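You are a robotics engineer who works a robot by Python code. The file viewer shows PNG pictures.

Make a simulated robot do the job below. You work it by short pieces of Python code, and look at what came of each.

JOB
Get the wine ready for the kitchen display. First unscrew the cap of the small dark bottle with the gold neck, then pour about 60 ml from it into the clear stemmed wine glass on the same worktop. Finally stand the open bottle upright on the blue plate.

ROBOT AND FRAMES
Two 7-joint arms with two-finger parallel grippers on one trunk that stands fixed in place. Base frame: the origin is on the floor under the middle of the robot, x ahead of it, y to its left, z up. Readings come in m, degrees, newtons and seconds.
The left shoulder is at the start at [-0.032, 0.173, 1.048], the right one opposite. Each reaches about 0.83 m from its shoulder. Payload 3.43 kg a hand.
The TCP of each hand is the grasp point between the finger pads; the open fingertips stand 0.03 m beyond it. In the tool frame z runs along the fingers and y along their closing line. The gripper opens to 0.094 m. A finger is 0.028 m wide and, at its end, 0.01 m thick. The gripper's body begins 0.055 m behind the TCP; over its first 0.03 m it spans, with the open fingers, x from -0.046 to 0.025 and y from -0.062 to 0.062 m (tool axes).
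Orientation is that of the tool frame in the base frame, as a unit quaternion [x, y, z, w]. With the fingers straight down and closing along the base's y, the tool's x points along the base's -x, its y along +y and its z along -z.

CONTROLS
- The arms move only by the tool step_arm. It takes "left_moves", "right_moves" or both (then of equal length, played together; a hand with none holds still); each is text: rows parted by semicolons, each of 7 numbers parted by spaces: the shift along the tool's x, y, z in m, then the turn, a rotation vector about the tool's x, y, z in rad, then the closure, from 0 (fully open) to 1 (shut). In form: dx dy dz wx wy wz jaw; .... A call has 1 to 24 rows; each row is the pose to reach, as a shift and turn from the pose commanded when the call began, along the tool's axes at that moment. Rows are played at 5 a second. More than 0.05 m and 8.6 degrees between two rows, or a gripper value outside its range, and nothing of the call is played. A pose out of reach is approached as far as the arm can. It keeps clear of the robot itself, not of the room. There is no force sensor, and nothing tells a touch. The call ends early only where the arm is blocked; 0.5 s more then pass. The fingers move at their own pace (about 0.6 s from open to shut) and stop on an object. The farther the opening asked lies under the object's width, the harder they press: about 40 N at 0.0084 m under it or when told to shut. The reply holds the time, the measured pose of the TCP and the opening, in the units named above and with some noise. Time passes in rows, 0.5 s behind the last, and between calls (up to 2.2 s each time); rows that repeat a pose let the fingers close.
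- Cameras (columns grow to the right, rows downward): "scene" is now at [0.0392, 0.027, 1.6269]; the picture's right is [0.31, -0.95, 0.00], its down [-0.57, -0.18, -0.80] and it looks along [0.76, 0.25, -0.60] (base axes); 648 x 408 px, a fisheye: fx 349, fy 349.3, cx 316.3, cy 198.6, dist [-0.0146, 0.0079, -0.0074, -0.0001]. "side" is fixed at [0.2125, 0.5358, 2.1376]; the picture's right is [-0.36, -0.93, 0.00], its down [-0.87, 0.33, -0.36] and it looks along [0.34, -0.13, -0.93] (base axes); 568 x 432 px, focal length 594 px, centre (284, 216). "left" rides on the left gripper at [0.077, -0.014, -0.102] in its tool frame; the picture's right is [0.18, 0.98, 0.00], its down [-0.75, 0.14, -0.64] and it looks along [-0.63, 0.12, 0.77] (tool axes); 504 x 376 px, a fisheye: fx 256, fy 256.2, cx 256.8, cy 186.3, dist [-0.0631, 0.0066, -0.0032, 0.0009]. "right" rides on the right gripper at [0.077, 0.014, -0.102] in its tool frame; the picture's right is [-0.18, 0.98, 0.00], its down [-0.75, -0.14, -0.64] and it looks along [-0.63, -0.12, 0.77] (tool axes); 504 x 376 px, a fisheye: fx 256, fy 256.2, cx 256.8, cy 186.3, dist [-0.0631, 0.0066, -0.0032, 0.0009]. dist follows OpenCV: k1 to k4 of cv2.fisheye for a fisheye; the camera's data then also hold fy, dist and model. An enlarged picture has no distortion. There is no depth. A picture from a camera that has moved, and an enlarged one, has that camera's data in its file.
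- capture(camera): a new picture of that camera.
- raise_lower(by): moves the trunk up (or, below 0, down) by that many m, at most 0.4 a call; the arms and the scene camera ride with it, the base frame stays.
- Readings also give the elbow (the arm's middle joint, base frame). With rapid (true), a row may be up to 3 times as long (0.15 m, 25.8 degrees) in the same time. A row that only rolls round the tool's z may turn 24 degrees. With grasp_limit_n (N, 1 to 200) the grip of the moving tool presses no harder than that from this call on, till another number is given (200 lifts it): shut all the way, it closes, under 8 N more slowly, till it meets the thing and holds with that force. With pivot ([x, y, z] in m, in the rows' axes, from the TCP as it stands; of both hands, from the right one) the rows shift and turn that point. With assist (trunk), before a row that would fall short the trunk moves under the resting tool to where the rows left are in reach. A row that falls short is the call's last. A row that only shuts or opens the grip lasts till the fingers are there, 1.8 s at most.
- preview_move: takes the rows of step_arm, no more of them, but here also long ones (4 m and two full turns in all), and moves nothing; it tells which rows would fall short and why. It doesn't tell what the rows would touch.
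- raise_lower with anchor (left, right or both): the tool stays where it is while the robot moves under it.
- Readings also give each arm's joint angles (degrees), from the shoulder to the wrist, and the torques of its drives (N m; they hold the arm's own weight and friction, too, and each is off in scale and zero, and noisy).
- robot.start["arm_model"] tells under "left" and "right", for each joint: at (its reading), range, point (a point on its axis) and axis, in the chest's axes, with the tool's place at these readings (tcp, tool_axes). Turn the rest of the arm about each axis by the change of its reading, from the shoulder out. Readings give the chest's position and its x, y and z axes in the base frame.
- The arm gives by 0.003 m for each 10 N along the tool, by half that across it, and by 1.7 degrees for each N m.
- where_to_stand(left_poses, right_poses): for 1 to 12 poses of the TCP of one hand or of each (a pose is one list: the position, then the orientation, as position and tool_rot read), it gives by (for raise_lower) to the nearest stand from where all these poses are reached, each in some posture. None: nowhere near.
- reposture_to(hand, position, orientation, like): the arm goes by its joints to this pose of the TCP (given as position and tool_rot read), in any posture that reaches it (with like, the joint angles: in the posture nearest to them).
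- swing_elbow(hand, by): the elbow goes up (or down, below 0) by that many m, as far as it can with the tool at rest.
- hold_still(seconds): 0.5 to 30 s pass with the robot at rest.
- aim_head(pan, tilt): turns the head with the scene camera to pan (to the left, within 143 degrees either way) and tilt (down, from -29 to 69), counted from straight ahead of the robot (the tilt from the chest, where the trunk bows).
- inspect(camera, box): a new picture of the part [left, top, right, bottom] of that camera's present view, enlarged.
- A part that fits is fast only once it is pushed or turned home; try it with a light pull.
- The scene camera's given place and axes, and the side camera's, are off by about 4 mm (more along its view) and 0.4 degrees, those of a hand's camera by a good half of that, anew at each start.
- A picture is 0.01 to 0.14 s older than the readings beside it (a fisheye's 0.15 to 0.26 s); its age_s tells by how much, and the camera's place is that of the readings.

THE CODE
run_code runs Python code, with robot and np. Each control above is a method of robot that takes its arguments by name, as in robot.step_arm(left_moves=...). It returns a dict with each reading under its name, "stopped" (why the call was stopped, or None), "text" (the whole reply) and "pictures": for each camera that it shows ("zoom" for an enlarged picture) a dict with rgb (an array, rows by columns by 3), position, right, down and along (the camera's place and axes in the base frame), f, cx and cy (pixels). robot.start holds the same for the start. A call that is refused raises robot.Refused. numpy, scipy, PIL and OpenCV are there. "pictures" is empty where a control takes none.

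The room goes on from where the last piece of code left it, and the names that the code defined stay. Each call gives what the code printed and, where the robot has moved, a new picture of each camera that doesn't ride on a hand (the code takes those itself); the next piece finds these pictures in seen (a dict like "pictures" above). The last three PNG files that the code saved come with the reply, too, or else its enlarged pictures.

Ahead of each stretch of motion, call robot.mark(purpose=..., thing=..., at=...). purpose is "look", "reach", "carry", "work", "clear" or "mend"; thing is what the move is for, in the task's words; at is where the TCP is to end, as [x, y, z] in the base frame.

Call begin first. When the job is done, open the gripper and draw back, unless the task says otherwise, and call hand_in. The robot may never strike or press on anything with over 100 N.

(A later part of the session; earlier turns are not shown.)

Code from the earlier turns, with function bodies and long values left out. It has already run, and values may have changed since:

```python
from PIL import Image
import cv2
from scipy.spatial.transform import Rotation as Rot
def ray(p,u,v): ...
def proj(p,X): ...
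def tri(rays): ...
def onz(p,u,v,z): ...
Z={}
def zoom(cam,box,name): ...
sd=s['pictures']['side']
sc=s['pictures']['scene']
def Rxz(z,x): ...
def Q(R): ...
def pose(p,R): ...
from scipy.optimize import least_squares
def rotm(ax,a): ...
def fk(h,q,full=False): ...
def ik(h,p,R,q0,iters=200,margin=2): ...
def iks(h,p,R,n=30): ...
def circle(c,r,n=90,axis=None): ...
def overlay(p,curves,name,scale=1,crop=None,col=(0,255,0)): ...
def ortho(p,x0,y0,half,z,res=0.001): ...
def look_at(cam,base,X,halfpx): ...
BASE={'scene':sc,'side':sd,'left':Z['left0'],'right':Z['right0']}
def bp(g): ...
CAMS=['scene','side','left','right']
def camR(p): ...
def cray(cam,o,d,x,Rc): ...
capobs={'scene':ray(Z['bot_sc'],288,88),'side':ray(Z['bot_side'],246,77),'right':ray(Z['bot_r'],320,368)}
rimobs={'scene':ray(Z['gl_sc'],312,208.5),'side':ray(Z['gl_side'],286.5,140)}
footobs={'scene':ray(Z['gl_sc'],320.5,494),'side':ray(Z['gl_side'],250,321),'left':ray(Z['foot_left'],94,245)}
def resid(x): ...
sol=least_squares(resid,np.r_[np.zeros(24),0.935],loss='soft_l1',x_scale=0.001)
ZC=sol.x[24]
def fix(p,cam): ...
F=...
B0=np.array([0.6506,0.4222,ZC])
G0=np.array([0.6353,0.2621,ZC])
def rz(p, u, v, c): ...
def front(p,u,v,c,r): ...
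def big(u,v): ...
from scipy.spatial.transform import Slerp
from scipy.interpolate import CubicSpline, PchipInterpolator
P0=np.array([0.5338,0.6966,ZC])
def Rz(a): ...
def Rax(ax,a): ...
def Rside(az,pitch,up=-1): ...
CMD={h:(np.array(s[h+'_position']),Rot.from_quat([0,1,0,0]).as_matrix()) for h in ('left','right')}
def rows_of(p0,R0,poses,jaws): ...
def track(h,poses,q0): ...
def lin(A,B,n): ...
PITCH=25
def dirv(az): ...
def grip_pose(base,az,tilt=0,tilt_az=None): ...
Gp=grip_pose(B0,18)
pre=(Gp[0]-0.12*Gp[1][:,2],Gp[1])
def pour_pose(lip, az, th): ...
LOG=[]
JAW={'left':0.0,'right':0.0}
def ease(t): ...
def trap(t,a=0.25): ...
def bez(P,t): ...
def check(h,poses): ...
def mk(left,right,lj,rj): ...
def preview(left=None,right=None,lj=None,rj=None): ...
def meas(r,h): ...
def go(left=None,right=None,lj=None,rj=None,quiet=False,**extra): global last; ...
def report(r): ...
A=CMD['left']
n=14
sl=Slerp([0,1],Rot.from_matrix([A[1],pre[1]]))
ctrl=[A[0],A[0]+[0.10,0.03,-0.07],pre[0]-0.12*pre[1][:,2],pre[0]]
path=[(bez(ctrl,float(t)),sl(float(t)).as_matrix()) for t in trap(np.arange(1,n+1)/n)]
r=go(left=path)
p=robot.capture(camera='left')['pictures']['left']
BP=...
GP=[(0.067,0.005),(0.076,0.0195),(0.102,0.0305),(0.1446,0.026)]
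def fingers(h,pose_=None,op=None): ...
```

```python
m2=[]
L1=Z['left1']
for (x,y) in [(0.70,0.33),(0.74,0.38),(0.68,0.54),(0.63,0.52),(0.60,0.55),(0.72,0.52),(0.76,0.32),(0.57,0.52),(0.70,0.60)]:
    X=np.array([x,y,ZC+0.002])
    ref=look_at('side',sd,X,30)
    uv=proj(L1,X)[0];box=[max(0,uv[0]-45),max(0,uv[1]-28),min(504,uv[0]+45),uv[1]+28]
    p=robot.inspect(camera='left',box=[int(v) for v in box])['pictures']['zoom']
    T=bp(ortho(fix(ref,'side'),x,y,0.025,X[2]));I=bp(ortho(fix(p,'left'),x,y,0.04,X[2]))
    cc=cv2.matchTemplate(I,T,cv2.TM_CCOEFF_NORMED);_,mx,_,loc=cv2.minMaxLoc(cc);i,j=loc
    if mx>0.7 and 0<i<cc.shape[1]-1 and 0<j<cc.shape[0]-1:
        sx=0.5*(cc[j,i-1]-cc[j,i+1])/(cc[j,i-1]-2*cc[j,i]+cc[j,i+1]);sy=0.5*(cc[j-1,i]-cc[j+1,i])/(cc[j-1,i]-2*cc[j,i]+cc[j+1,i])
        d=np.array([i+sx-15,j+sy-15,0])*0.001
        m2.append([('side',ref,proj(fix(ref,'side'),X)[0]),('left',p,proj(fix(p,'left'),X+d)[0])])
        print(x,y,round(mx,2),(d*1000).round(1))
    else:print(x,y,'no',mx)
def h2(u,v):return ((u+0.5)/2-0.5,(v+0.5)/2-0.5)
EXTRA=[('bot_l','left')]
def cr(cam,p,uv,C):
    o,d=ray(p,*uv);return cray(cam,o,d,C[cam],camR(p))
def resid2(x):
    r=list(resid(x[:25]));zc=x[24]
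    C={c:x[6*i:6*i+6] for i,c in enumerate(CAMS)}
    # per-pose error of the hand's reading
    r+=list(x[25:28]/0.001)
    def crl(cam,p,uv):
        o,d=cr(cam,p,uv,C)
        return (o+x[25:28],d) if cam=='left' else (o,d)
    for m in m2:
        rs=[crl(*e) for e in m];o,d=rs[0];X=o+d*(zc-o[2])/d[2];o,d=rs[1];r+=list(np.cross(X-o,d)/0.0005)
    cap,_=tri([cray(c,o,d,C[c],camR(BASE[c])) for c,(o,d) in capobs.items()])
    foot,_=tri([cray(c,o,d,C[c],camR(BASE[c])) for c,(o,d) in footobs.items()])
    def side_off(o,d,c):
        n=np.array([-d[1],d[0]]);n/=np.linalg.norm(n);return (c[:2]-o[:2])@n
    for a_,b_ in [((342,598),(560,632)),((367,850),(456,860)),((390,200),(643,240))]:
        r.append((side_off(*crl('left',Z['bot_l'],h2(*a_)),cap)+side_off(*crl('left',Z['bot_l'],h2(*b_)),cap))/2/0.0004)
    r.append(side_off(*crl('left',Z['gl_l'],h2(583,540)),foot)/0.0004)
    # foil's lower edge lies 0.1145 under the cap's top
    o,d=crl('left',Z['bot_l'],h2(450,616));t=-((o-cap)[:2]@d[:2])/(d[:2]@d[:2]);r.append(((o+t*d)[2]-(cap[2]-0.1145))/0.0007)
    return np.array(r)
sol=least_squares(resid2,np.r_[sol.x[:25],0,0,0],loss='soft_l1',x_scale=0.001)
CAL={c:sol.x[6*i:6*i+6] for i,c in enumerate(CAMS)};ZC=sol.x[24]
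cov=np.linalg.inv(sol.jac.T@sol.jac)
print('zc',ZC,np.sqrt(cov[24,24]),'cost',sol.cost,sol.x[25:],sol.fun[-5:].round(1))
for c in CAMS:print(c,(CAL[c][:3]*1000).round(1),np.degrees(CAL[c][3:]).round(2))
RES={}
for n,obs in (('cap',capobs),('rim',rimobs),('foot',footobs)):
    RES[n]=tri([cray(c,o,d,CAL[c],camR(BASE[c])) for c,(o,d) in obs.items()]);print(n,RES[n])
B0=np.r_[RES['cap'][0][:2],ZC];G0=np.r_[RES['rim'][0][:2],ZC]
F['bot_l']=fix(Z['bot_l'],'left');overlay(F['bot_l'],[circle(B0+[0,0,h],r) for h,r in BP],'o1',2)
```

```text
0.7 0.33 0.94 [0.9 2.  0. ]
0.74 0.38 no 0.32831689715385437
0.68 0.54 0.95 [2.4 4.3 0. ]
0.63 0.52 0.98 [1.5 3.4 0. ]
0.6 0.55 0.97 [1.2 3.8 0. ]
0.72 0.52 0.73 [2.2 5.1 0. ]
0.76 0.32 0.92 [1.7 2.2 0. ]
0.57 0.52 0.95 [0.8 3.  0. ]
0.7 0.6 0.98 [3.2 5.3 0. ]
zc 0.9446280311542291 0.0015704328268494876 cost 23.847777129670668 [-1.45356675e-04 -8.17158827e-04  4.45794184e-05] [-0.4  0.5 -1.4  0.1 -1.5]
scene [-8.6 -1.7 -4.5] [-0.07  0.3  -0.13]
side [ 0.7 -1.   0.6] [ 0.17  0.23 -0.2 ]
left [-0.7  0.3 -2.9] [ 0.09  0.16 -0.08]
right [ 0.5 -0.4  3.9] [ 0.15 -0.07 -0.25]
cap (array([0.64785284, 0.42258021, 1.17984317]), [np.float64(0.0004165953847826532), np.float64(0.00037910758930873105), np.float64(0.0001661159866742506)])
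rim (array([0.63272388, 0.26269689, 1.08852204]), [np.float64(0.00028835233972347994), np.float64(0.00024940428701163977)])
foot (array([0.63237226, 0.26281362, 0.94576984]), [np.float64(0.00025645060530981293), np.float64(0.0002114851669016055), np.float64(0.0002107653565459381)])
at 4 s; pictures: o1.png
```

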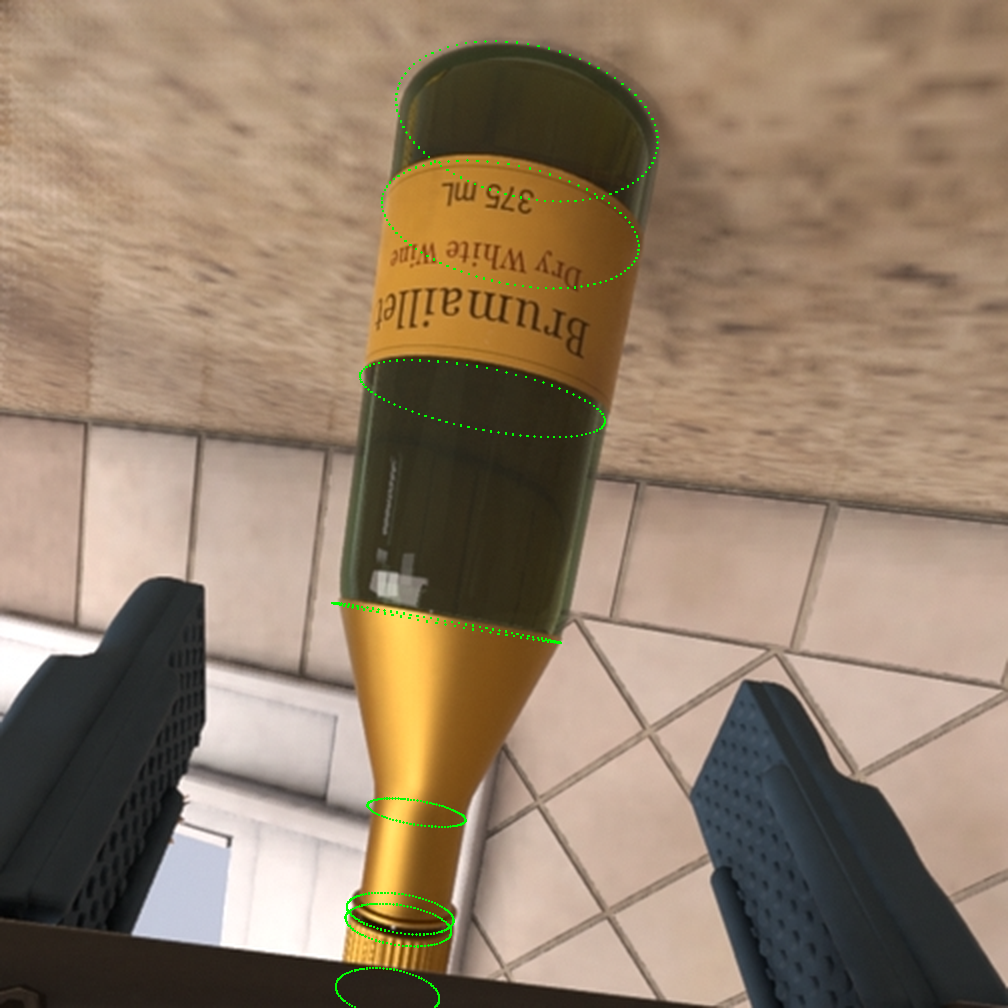

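```python
CMD['left']=(meas(last,'left')[0],CMD['left'][1])
CMD['right']=(meas(last,'right')[0],CMD['right'][1])
Gp=grip_pose(B0+[0,0.0005,0],18)
A=CMD['left'];n=6
path=[(A[0]+(Gp[0]-A[0])*t,Gp[1]) for t in trap(np.arange(1,n+1)/n,0.35)]+[Gp]*4
robot.mark(purpose='reach',thing='small dark bottle with the gold neck',at=[float(v) for v in Gp[0]])
r=go(left=path,lj=[0]*6+[0.12,0.3,0.45,0.6])
GRASP=meas(r,'left')
zoom('side',[215,155,335,275],'g_side');zoom('scene',[190,155,310,275],'g_sc')
p=robot.capture(camera='left')['pictures']['left'];Z['left2']=p
Image.fromarray(p['rgb']).resize((1008,752),Image.LANCZOS).save('left2.png')
```

```text
t 6.8 chest [-0.0616, -0.0001, 1.0496]
left [0.6466 0.4211 1.0361] err mm [ 2.6 -0.7 -0.5] deg [0.22 0.16 0.02] open 0.0672 
   q [39.7, 41.7, 42.2, 72.9, -118.1, 24.2, 78.5] elbow [0.1789, 0.3718, 1.1932] 
   tq [-3.29, -17.68, 3.22, -4.77, -0.26, -0.06, 0.04]
right [0.2971 0.0072 1.296 ] err mm [ 0.  -0.1  0. ] deg [0. 0. 0.] open 0.0943 
   q [-63.6, 24.8, -25.7, 52.0, -9.2, 113.7, 35.2] elbow [0.0839, -0.1382, 1.3498] 
   tq [-3.02, -6.67, 0.41, -3.76, 0.02, 0.04, -0.01]
g_side 3.60 times; it has an f, cx and cy of its own (432, 568, 3)
g_sc 5.04 times; it has an f, cx and cy of its own (648, 648, 3)
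at 7 s; pictures: scene, side, g_side.png, g_sc.png, left2.png
```

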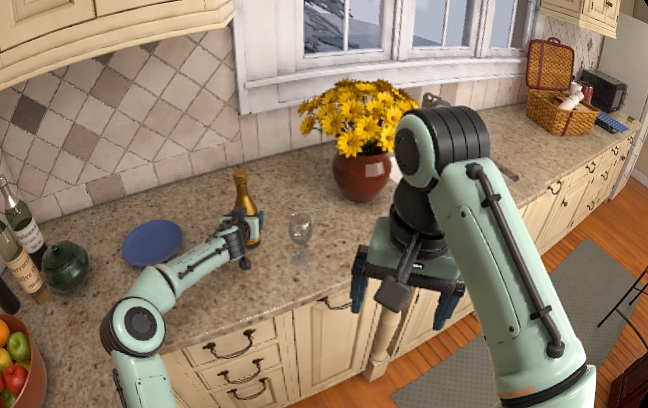

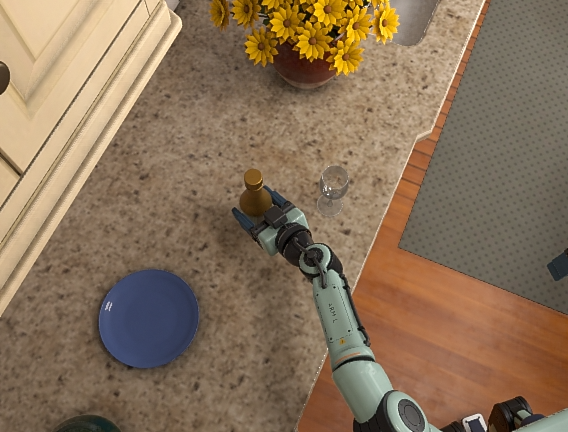

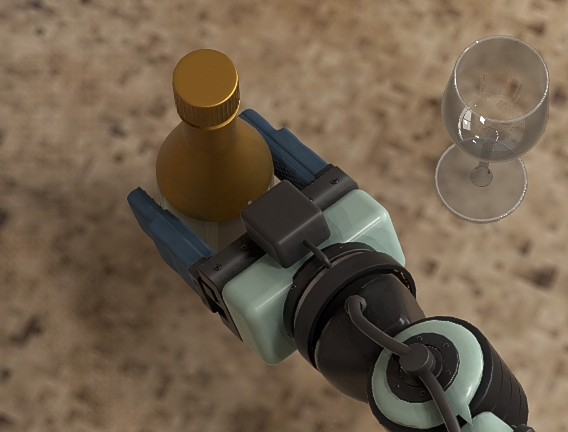

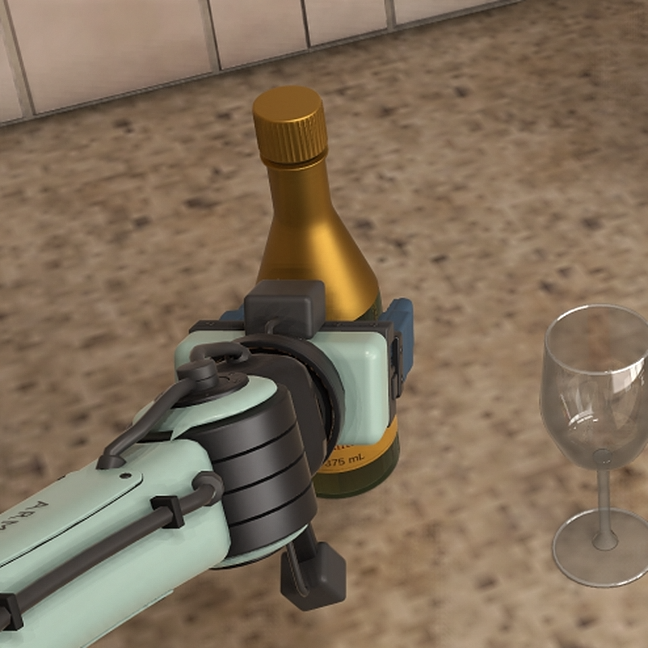

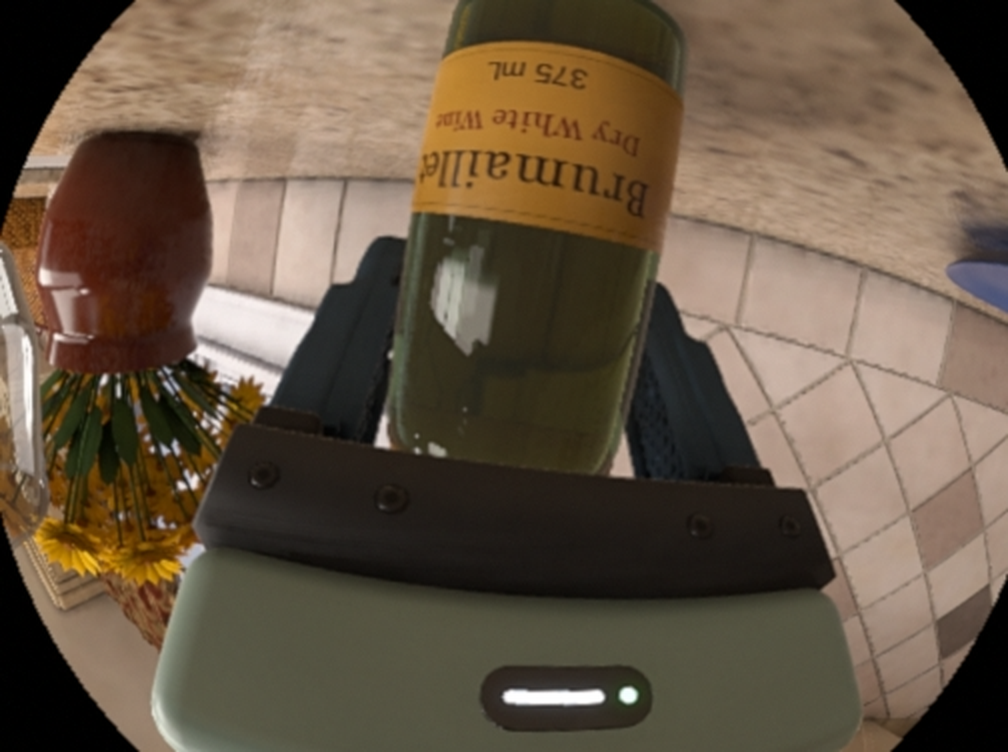

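```python
r=robot.capture(camera='side');print(r['text'])
zoom('left',[170,0,360,250],'bot_l2');F['bot_l2']=fix(Z['bot_l2'],'left')
BP=[(0.002,0.0322),(0.024,0.0325),(0.0636,0.0325),(0.1207,0.0322),(0.176,0.0147),(0.2084,0.0165),(0.2122,0.0164),(0.2352,0.0164)]
overlay(F['bot_l2'],[circle(B0+[0,0,h],r,200) for h,r in BP]+fingers('left'),'o1',2)
overlay(fix(Z['g_side'],'side'),[circle(B0+[0,0,h],r) for h,r in BP[3:]]+fingers('left'),'o2',3,(100,30,400,300))
overlay(fix(Z['g_sc'],'scene'),[circle(B0+[0,0,h],r) for h,r in BP]+fingers('left'),'o3',2,(150,50,500,550))
```

```text
taken
bot_l2 1.50 times; it has an f, cx and cy of its own (504, 504, 3)
at 7 s; pictures: o1.png, o2.png, o3.png
```

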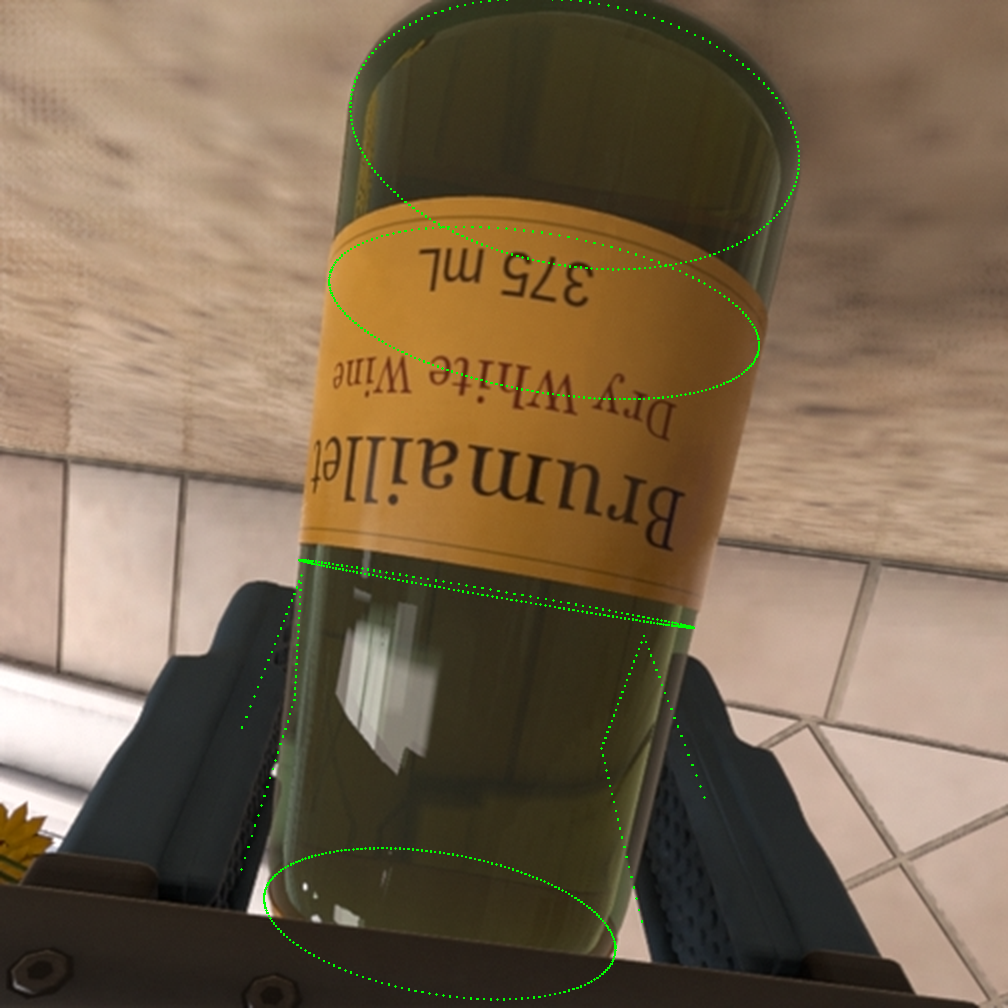

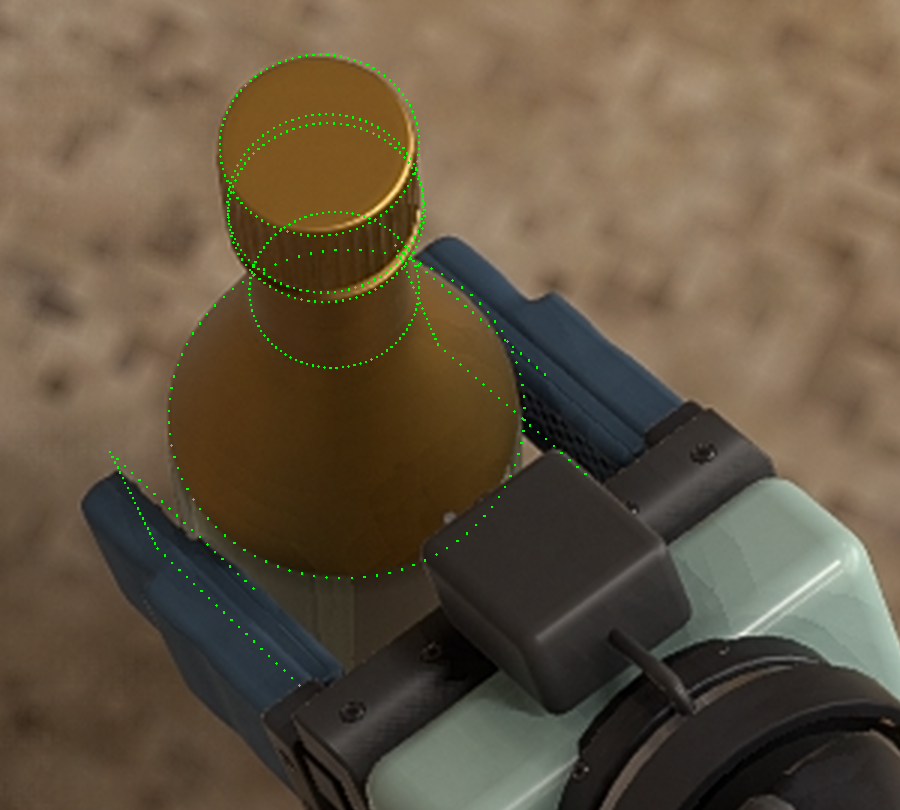

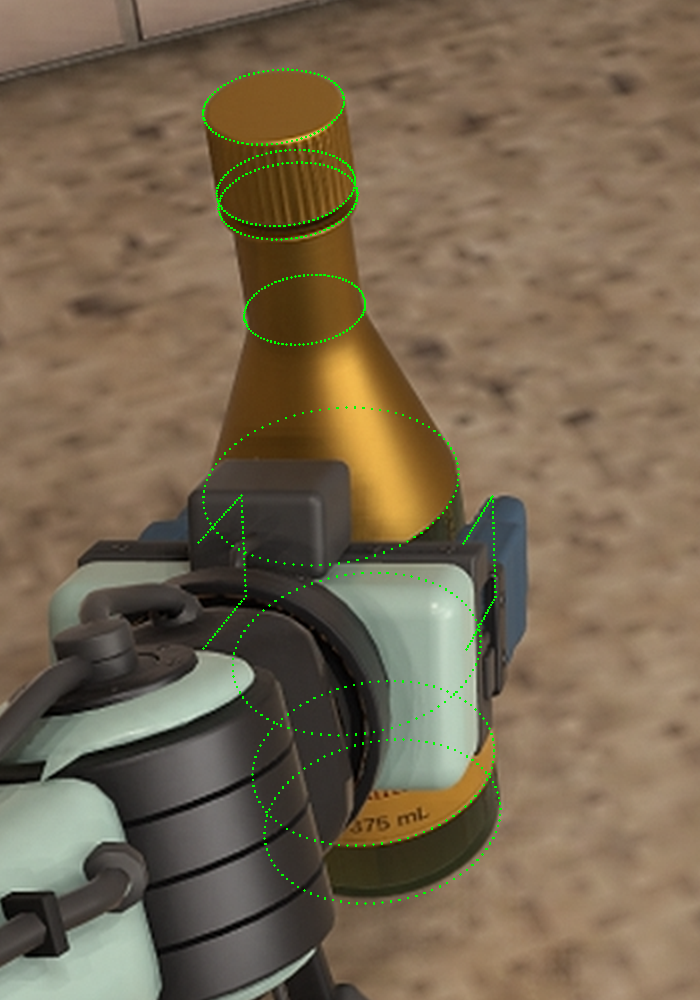

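```python
# bottle frame in the left tool's frame
INH={'p':GRASP[1].T@(B0-GRASP[0]),'a':GRASP[1].T@np.array([0,0,1.])}
print(INH)
CMD['left']=(0.5*(CMD['left'][0]+GRASP[0]),CMD['left'][1])
def hold(base,az):
    R=Rside(az,PITCH);return (np.array(base,float)-R@INH['p'],R)
def Rdown(phi):return Rxz([0,0,-1],dirv(phi))
qL=last['left_joint angles'];qR=last['right_joint angles']
for U,az in [((0.37,0.08,0.955),-45),((0.36,0.06,0.95),-45),((0.38,0.06,0.93),-40),((0.40,0.06,0.92),-35),((0.39,0.03,0.94),-40),((0.41,0.0,0.95),-40)]:
    U=np.array(U)
    ks=[CMD['left'],hold((0.52,0.36,0.98),5),hold(U,az)];q=qL
    for A,B in zip(ks[:-1],ks[1:]):
        o=track('left',lin(A,B,15),q);q=o[-1][0]
    tR=U+[0,0,0.244]
    o2=track('right',lin(CMD['right'],(tR,Rdown(60)),15),qR)
    print(U,az,'L',q.round(0),round(o[-1][1],4),o[-1][2].round(2),'R',o2[-1][0].round(0),round(o2[-1][1],4),o2[-1][2].round(2),proj(sc,U+[0,0,0.22]).round())
```

```text
{'p': array([0.08214695, 0.00060077, 0.04027903]), 'a': array([-0.90565457,  0.00458336, -0.4239915 ])}
[0.37  0.08  0.955] -45 L [  81.   30.   96.  139. -161.    7.  104.] 0.0 [0.05 0.41 1.25] R [-65.  44. -47.  49.  11. 102. 147.] 0.0 [ 0.12 -0.05  1.31] [[348. 301.]]
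[0.36 0.06 0.95] -45 L [  77.   30.   94.  142. -161.   13.  106.] 0.0 [0.06 0.41 1.25] R [-68.  39. -49.  58.   8.  98. 146.] 0.0 [ 0.1  -0.07  1.32] [[359. 311.]]
[0.38 0.06 0.93] -40 L [  67.   33.   85.  141. -161.   21.  106.] 0.0 [0.09 0.41 1.24] R [-65.  42. -48.  57.   9.  96. 144.] 0.0 [ 0.11 -0.06  1.31] [[360. 308.]]
[0.4  0.06 0.92] -35 L [  60.   34.   79.  139. -159.   28.  106.] 0.0 [0.11 0.4  1.23] R [-61.  45. -48.  53.  11.  96. 142.] 0.0 [ 0.13 -0.06  1.3 ] [[363. 303.]]
[0.39 0.03 0.94] -40 L [  57.   31.   80.  138. -157.   24.  106.] 0.0 [0.11 0.38 1.25] R [-63.  40. -49.  56.   8.  97. 141.] 0.0 [ 0.12 -0.08  1.32] [[380. 304.]]
[0.41 0.   0.95] -40 L [  45.   31.   73.  133. -151.   25.  104.] 0.0 [0.14 0.36 1.25] R [-57.  40. -49.  51.   9. 101. 137.] 0.0 [ 0.14 -0.09  1.31] [[401. 295.]]
at 7 s; pictures: none, as the robot has not moved
```

```python
U=np.array([0.39,0.05,0.94]);AZU=-35
def spline_path(keys,n,a=0.25,w=None):
    K=np.array(keys,float);W=np.ones(K.shape[1]) if w is None else np.array(w)
    d=np.r_[0,np.cumsum(np.linalg.norm(np.diff(K*W,axis=0),axis=1))];d/=d[-1]
    return CubicSpline(d,K,bc_type='natural')(trap(np.arange(1,n+1)/n,a))
b_now=CMD['left'][0]+CMD['left'][1]@INH['p']
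n=20
K=spline_path([[*b_now,18],[*(b_now+[-0.006,-0.002,0.022]),18],[0.585,0.402,0.985,13],[0.48,0.32,0.985,0],[0.415,0.17,0.965,-20],[*U,AZU]],n,0.25,[1,1,1,0.001])
pathL=[hold(k[:3],k[3]) for k in K]
o=track('left',pathL,qL)
for k,(q,e,el) in zip(K,o):print(k.round(3),q.round(0),round(e,4),el.round(2),'glass',round(np.linalg.norm(k[:2]-G0[:2]),3))
capU=U+[0,0,0.2352]
HOV=capU+[0,0,0.065]
PHI0=45
ts=np.clip((np.arange(1,n+1)-3)/(n-3),0,1);tt=trap(ts,0.15)
A=CMD['right']
pathR=[(A[0]+(HOV-A[0])*np.array([t,t,t**3]),Rdown(180+(PHI0-180)*t)) for t in tt]
o2=track('right',pathR,qR);print(o2[-1])
preview(left=pathL,right=pathR)
```

```text
[ 0.646  0.422  0.948 18.038] [  40.   41.   42.   73. -117.   24.   78.] 0.0 [0.18 0.37 1.2 ] glass 0.16
[ 0.644  0.422  0.959 18.1  ] [  39.   40.   42.   73. -115.   24.   76.] 0.0 [0.17 0.37 1.2 ] glass 0.159
[ 0.637  0.419  0.972 17.738] [  40.   37.   42.   75. -112.   24.   75.] 0.0 [0.17 0.37 1.21] glass 0.157
[ 0.617  0.413  0.982 16.073] [  43.   33.   44.   81. -114.   22.   79.] 0.0 [0.15 0.37 1.23] glass 0.151
[ 0.585  0.402  0.985 12.958] [  50.   27.   48.   91. -122.   19.   87.] 0.0 [0.12 0.37 1.25] glass 0.147
[0.551 0.386 0.986 9.562] [  60.   23.   55.  100. -132.   17.   97.] 0.0 [0.09 0.38 1.27] glass 0.147
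[0.523 0.366 0.987 6.358] [  70.   20.   65.  108. -141.   16.  106.] 0.0 [0.06 0.37 1.28] glass 0.151
[0.499 0.343 0.986 3.144] [  81.   18.   75.  114. -147.   16.  112.] 0.0 [0.04 0.37 1.29] glass 0.156
[ 0.479  0.318  0.985 -0.28 ] [  90.   18.   85.  120. -152.   16.  115.] 0.0 [0.03 0.37 1.29] glass 0.164
[ 0.461  0.29   0.982 -4.051] [  96.   19.   93.  125. -154.   17.  116.] 0.0 [0.02 0.38 1.29] glass 0.174
[ 0.446  0.26   0.979 -8.101] [  99.   20.   99.  129. -156.   17.  116.] 0.0 [0.01 0.38 1.29] glass 0.187
[  0.433   0.228   0.975 -12.323] [  98.   21.  101.  133. -157.   18.  116.] 0.0 [0.01 0.38 1.29] glass 0.203
[  0.422   0.196   0.97  -16.609] [  95.   22.  101.  135. -158.   19.  116.] 0.0 [0.02 0.39 1.29] glass 0.221
[  0.413   0.163   0.964 -20.851] [  90.   22.   99.  138. -159.   21.  116.] 0.0 [0.03 0.39 1.28] glass 0.241
[  0.406   0.131   0.957 -24.981] [  83.   23.   95.  139. -160.   22.  116.] 0.0 [0.04 0.39 1.28] glass 0.263
[  0.4     0.102   0.951 -28.623] [  75.   24.   90.  140. -161.   24.  116.] 0.0 [0.06 0.38 1.28] glass 0.283
[  0.395   0.079   0.946 -31.422] [  68.   25.   86.  140. -161.   25.  116.] 0.0 [0.07 0.38 1.27] glass 0.3
[  0.392   0.063   0.943 -33.411] [  64.   26.   83.  141. -161.   26.  115.] 0.0 [0.09 0.38 1.27] glass 0.313
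[  0.391   0.053   0.941 -34.603] [  61.   26.   81.  140. -161.   26.  115.] 0.0 [0.09 0.38 1.27] glass 0.32
[  0.39   0.05   0.94 -35.  ] [  60.   27.   80.  140. -161.   27.  115.] 0.0 [0.09 0.38 1.27] glass 0.323
(array([-5.19756203e+01,  4.41398375e+01, -2.96724847e+01,  3.12147558e+01,
        5.40542889e-02,  1.13000000e+02,  1.62903148e+02]), np.float64(0.004689822335759613), array([ 0.15754387, -0.07310186,  1.29033169]))
left 20 rows, max step [0.037 4.286]
right 20 rows, max step [0.011 9.343]
right hand would fall short: row 8, 9, 10, 11, 12, 13, 14, 15, 16, 17, 18 (row 8: joint 6 at its end (1 is at the shoulder); short by 0.005 m and 5.0 degrees; no clear posture reaches the last pose from here; it does with the tool turned by [11.0, -11.0, 0.0] degrees about the base axes; with assist the robot looks for a place from which the rows are in reach)
at 7 s; pictures: scene, side
```

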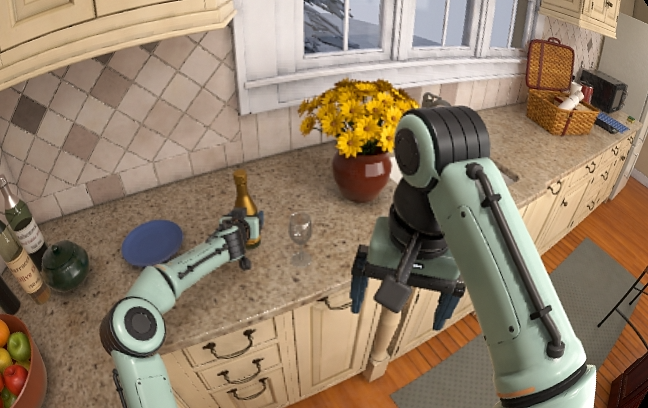

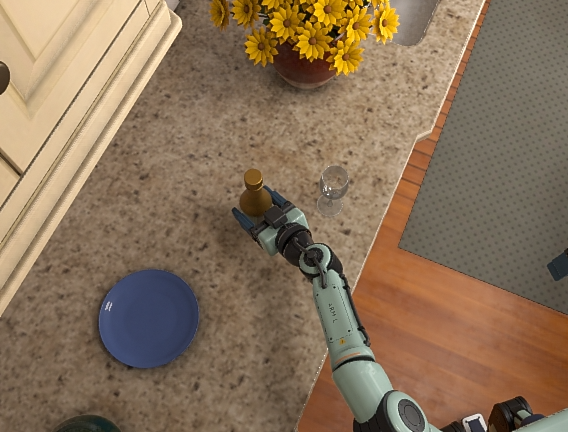

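```python
U=np.array([0.38,0.04,0.91]);AZU=-33;n=22
K=spline_path([[*b_now,18],[*(b_now+[-0.006,-0.002,0.022]),18],[0.585,0.402,0.985,13],[0.48,0.32,0.985,0],[0.41,0.17,0.945,-19],[*U,AZU]],n,0.25,[1,1,1,0.001])
pathL=[hold(k[:3],k[3]) for k in K]
o=track('left',pathL,qL)
capU=U+[0,0,0.2352];HOV=capU+[0,0,0.058];PHI0=48
tr=trap(np.arange(1,n+1)/n,0.15);tp=trap(np.clip((np.arange(1,n+1)-5)/(n-5),0,1),0.3)
A=CMD['right']
pathR=[(A[0]+(HOV-A[0])*np.array([t**1.4,t**1.4,t]),Rdown(180+(PHI0-180)*u)) for t,u in zip(tp,tr)]
o2=track('right',pathR,qR)
for k,(q,e,el),(q2,e2,el2),pr in zip(K,o,o2,pathR):
    print(k.round(3),q[3:].round(0),round(e,4),'edge',round((0.727-k[0]-k[1])/1.414,3),'| R',q2[3:].round(0),round(e2,4),'xy',round(np.linalg.norm(pr[0][:2]-k[:2]),3),'tip over cap',round(pr[0][2]-0.03-k[2]-0.2352,3))
preview(left=pathL,right=pathR)
```

```text
[ 0.646  0.422  0.948 18.033] [  73. -117.   24.   78.] 0.0 edge -0.242 | R [ 52.   0. 113.  30.] 0.0013 xy 0.542 tip over cap 0.083
[ 0.645  0.422  0.957 18.098] [  73. -115.   24.   77.] 0.0 edge -0.24 | R [ 52.   0. 113.  33.] 0.0013 xy 0.541 tip over cap 0.074
[ 0.639  0.42   0.969 17.909] [  74. -113.   24.   75.] 0.0 edge -0.235 | R [ 52.   0. 113.  38.] 0.0013 xy 0.536 tip over cap 0.061
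[ 0.624  0.416  0.98  16.742] [  79. -113.   23.   77.] 0.0 edge -0.221 | R [ 52.   0. 113.  45.] 0.0013 xy 0.523 tip over cap 0.051
[ 0.598  0.407  0.984 14.257] [  87. -118.   20.   84.] 0.0 edge -0.196 | R [ 52.   0. 113.  52.] 0.0013 xy 0.5 tip over cap 0.047
[ 0.565  0.393  0.986 11.007] [  96. -127.   18.   93.] 0.0 edge -0.164 | R [ 52.   0. 113.  59.] 0.0008 xy 0.47 tip over cap 0.044
[0.537 0.376 0.987 7.895] [ 104. -136.   16.  102.] 0.0 edge -0.131 | R [ 53.   1. 113.  66.] 0.0 xy 0.439 tip over cap 0.04
[0.512 0.356 0.988 4.878] [ 111. -143.   16.  108.] 0.0 edge -0.1 | R [ 54.   1. 112.  73.] 0.0 xy 0.408 tip over cap 0.036
[0.491 0.334 0.987 1.821] [ 117. -149.   16.  113.] 0.0 edge -0.069 | R [ 55.   2. 111.  79.] 0.0 xy 0.376 tip over cap 0.032
[ 0.472  0.309  0.983 -1.411] [ 122. -153.   17.  115.] 0.0 edge -0.039 | R [ 56.   3. 109.  85.] 0.0 xy 0.342 tip over cap 0.028
[ 0.456  0.283  0.978 -4.857] [ 126. -155.   18.  116.] 0.0 edge -0.009 | R [ 57.   4. 108.  91.] 0.0 xy 0.306 tip over cap 0.026
[ 0.442  0.256  0.971 -8.446] [ 131. -156.   19.  115.] 0.0 edge 0.021 | R [ 57.   6. 107.  97.] 0.0 xy 0.27 tip over cap 0.026
[  0.429   0.227   0.962 -12.097] [ 134. -158.   21.  115.] 0.0 edge 0.05 | R [ 58.   7. 106. 103.] 0.0 xy 0.233 tip over cap 0.026
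[  0.419   0.197   0.953 -15.732] [ 137. -159.   23.  115.] 0.0 edge 0.078 | R [ 58.   9. 105. 109.] 0.0 xy 0.196 tip over cap 0.027
[  0.409   0.168   0.944 -19.272] [ 140. -160.   26.  115.] 0.0 edge 0.106 | R [ 57.  10. 104. 115.] 0.0 xy 0.159 tip over cap 0.028
[  0.401   0.138   0.936 -22.66 ] [ 142. -161.   28.  115.] 0.0 edge 0.133 | R [ 57.  12. 103. 121.] 0.0 xy 0.122 tip over cap 0.029
[  0.394   0.108   0.928 -25.849] [ 143. -162.   31.  115.] 0.0 edge 0.159 | R [ 56.  14. 103. 127.] 0.0 xy 0.086 tip over cap 0.029
[  0.389   0.084   0.921 -28.452] [ 144. -162.   34.  114.] 0.0 edge 0.18 | R [ 55.  16. 103. 133.] 0.0 xy 0.055 tip over cap 0.029
[  0.385   0.065   0.916 -30.45 ] [ 144. -161.   35.  113.] 0.0 edge 0.196 | R [ 54.  18. 103. 139.] 0.0 xy 0.031 tip over cap 0.029
[  0.382   0.051   0.913 -31.868] [ 144. -161.   37.  113.] 0.0 edge 0.208 | R [ 53.  19. 103. 144.] 0.0 xy 0.014 tip over cap 0.028
[  0.381   0.043   0.911 -32.717] [ 144. -161.   37.  112.] 0.0 edge 0.215 | R [ 52.  20. 103. 147.] 0.0 xy 0.003 tip over cap 0.028
[  0.38   0.04   0.91 -33.  ] [ 144. -161.   38.  112.] 0.0 edge 0.217 | R [ 52.  20. 103. 148.] 0.0 xy 0.0 tip over cap 0.028
left 22 rows, max step [0.035 3.651]
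right 22 rows, max step [0.012 7.059]
every row is in reach
at 7 s; pictures: scene, side
```

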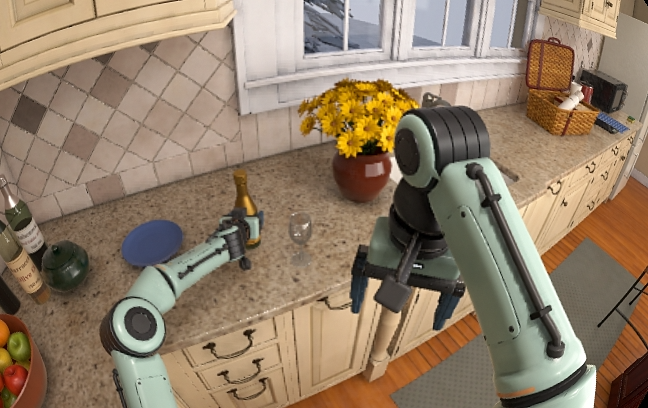

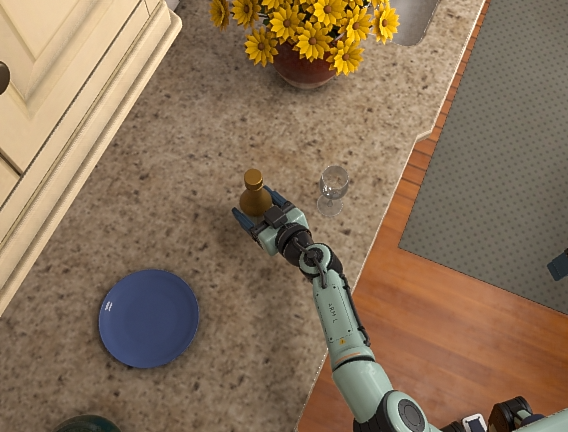

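```python
U=np.array([0.392,0.032,0.91]);AZU=-37;n=22
K=spline_path([[*b_now,18],[*(b_now+[-0.006,-0.002,0.022]),18],[0.585,0.402,0.985,13],[0.485,0.32,0.985,0],[0.418,0.165,0.945,-21],[*U,AZU]],n,0.25,[1,1,1,0.001])
pathL=[hold(k[:3],k[3]) for k in K]
capU=U+[0,0,0.2352];HOV=capU+[0,0,0.058];PHI0=42
pathR=[(A[0]+(HOV-A[0])*np.array([t**1.6,t**1.6,t]),Rdown(180+(PHI0-180)*u)) for t,u in zip(tp,tr)]
print(track('left',pathL,qL)[-1],track('right',pathR,qR)[-1])
rj=[0.36*float(t) for t in tp]
kw={k:v for k,v in mk(pathL,pathR,None,rj).items() if k[0]!='_'}
t=robot.preview_move(**kw)['text'];print(t)
if t.strip()=='every row is in reach':
    robot.mark(purpose='carry',thing='small dark bottle with the gold neck',at=[float(v) for v in pathL[-1][0]])
    r=go(left=pathL,right=pathR,rj=rj);print(r['text'])
    for c in ('left','right'):
        p=robot.capture(camera=c)['pictures'][c];Z[c+'3']=p
        Image.fromarray(p['rgb']).resize((1008,752),Image.LANCZOS).save(c+'3.png')
```

```text
(array([  51.63372306,   34.81149778,   72.85676946,  140.33843533,
       -161.80736729,   31.99148738,  108.92340666]), np.float64(7.97787291689701e-08), array([0.13238164, 0.38417711, 1.23075755])) (array([-65.53278153,  46.52699198, -66.05292809,  49.07510446,
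        21.62912033, 104.12816208, 152.32458607]), np.float64(5.403011068142451e-07), array([ 0.12340841, -0.05007543,  1.30354924]))
every row is in reach
t 11.9 chest [-0.0621, 0.0004, 1.0514]
left [0.39   0.0324 1.0006] err mm [-0.2 -0.2 -0.9] deg [0.23 0.16 0.06] open 0.0672 
   q [55.6, 46.8, 81.1, 140.6, -148.7, 37.9, 88.5] elbow [0.1458, 0.412, 1.1762] 
   tq [-2.89, -10.27, 5.72, -3.28, -0.92, 0.0, 0.01]
right [0.3929 0.0327 1.2021] err mm [ 0.9  0.7 -1.1] deg [ 0.25 -0.02 -0.06] open 0.0607 
   q [-61.1, 41.5, -49.4, 49.6, 9.9, 101.8, 158.6] elbow [0.1293, -0.074, 1.3127] 
   tq [-3.64, -9.84, -1.21, -4.36, -0.08, -0.01, -0.04]
clock: 11.9
left_position: [0.39, 0.0324, 1.0006]
left_tool_rot: [0.268, 0.801, -0.169, 0.508]
left_opening: 0.0672
left_joint angles: [55.6, 46.8, 81.1, 140.6, -148.7, 37.9, 88.5]
left_joint torques: [-2.89, -10.27, 5.72, -3.28, -0.92, 0.0, 0.01]
left_elbow: [0.1458, 0.412, 1.1762]
right_position: [0.3929, 0.0327, 1.2021]
right_tool_rot: [0.934, 0.358, 0.001, -0.002]
right_opening: 0.0607
right_joint angles: [-61.1, 41.5, -49.4, 49.6, 9.9, 101.8, 158.6]
right_joint torques: [-3.64, -9.84, -1.21, -4.36, -0.08, -0.01, -0.04]
right_elbow: [0.1293, -0.074, 1.3127]
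left joints allow a turn about the tool's z of: [280.0, -150.0]
right joints allow a turn about the tool's z of: [20.0, -350.0]
trunk travel left (down, up): [-0.321, 0.014]
chest position: [-0.0621, 0.0004, 1.0514]
chest axes: [[0.9957, 0.0, -0.0927], [0.0, 1.0, 0.0], [0.0927, 0.0, 0.9957]]
head pan, tilt: [17.9, 36.8]
at 12 s; pictures: scene, side, left3.png, right3.png
```

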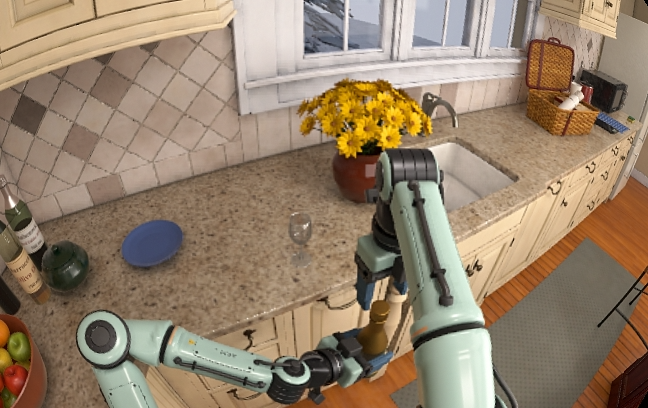

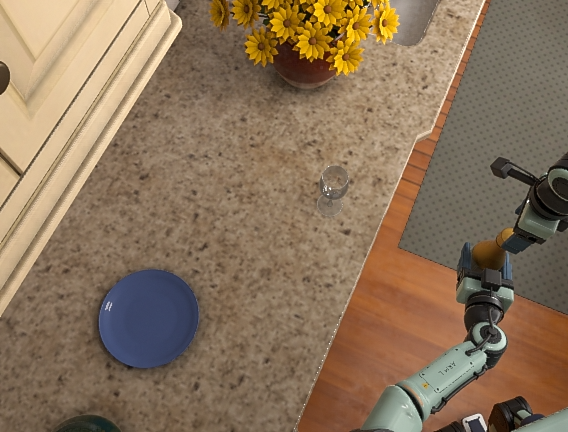

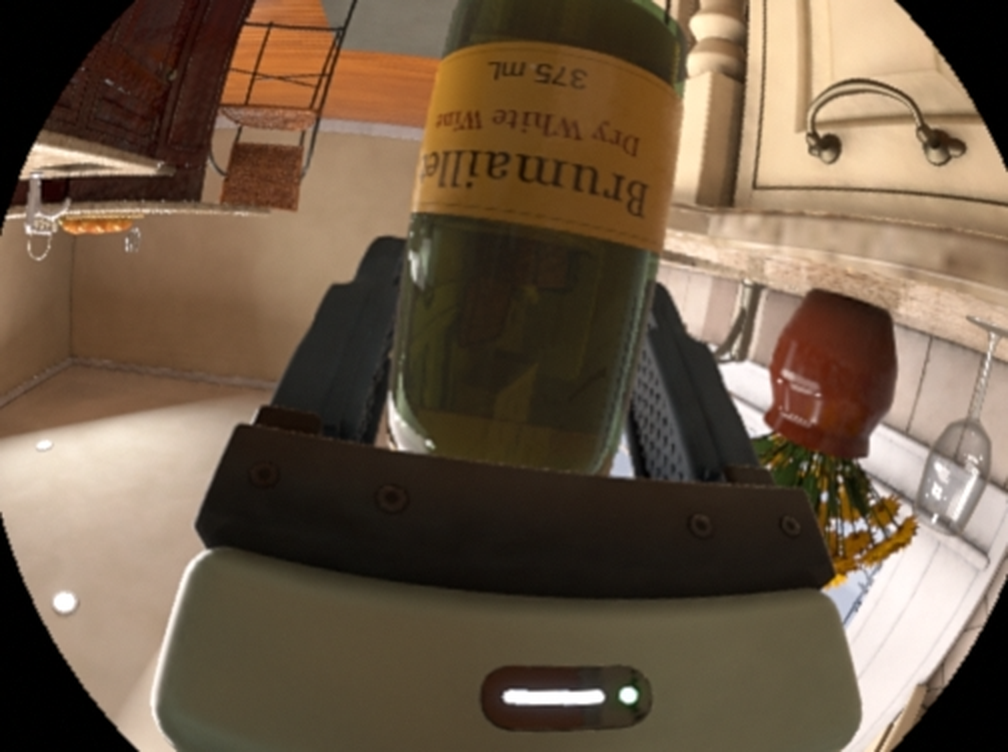

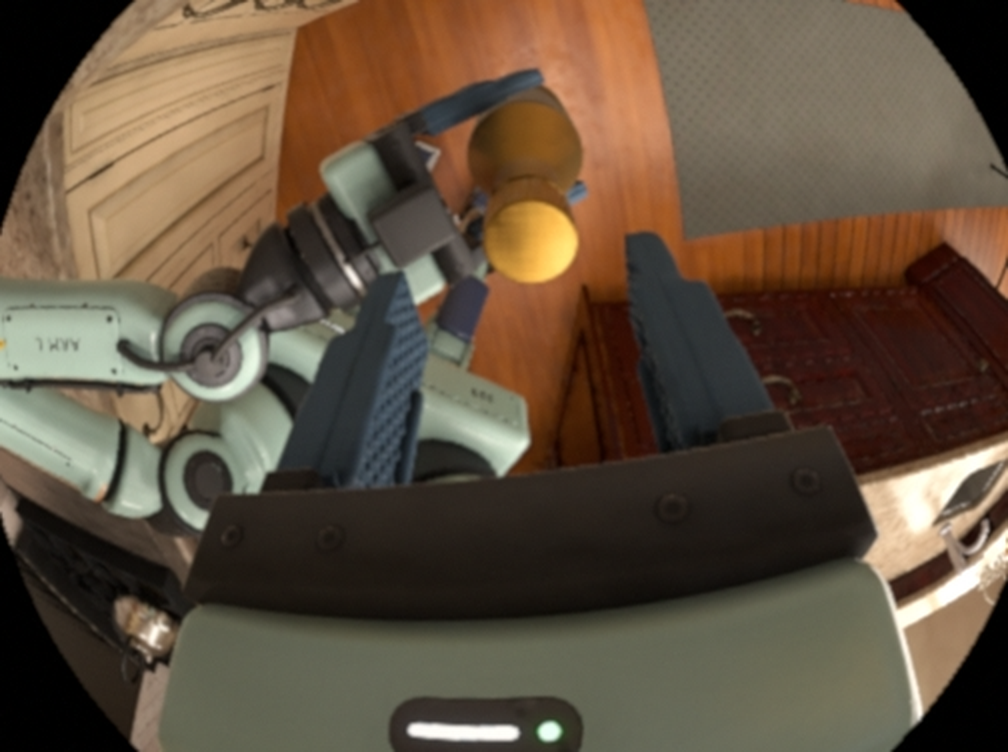

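```python
def bottle_now(r=None):
    p,R=meas(r or last,'left');return p+R@INH['p'],R@INH['a']
def bcurves(base,ax,prof=None):return [circle(base+ax*h,r,axis=ax) for h,r in (prof or BP)]
bb,ba=bottle_now();print(bb,ba,bb+ba*0.2352)
z1=fix(zoom('scene',[340,260,420,350],'c_sc'),'scene');z2=fix(zoom('right',[180,40,350,190],'c_r'),'right');z3=fix(zoom('side',[465,205,555,285],'c_side'),'side')
overlay(z1,bcurves(bb,ba,BP[3:])+fingers('right'),'o1',1.6)
overlay(z2,bcurves(bb,ba,BP[3:])+fingers('right'),'o2',2)
overlay(z3,bcurves(bb,ba,BP[3:])+fingers('right'),'o3',2)
```

```text
[0.39153962 0.03217132 0.90912072] [4.2810526e-03 5.7616459e-04 9.9999067e-01] [0.39254652 0.03230683 1.14431852]
c_sc 6.14 times; it has an f, cx and cy of its own (648, 648, 3)
c_r 2.42 times; it has an f, cx and cy of its own (504, 504, 3)
c_side 5.40 times; it has an f, cx and cy of its own (432, 568, 3)
at 12 s; pictures: o1.png, o2.png, o3.png
```

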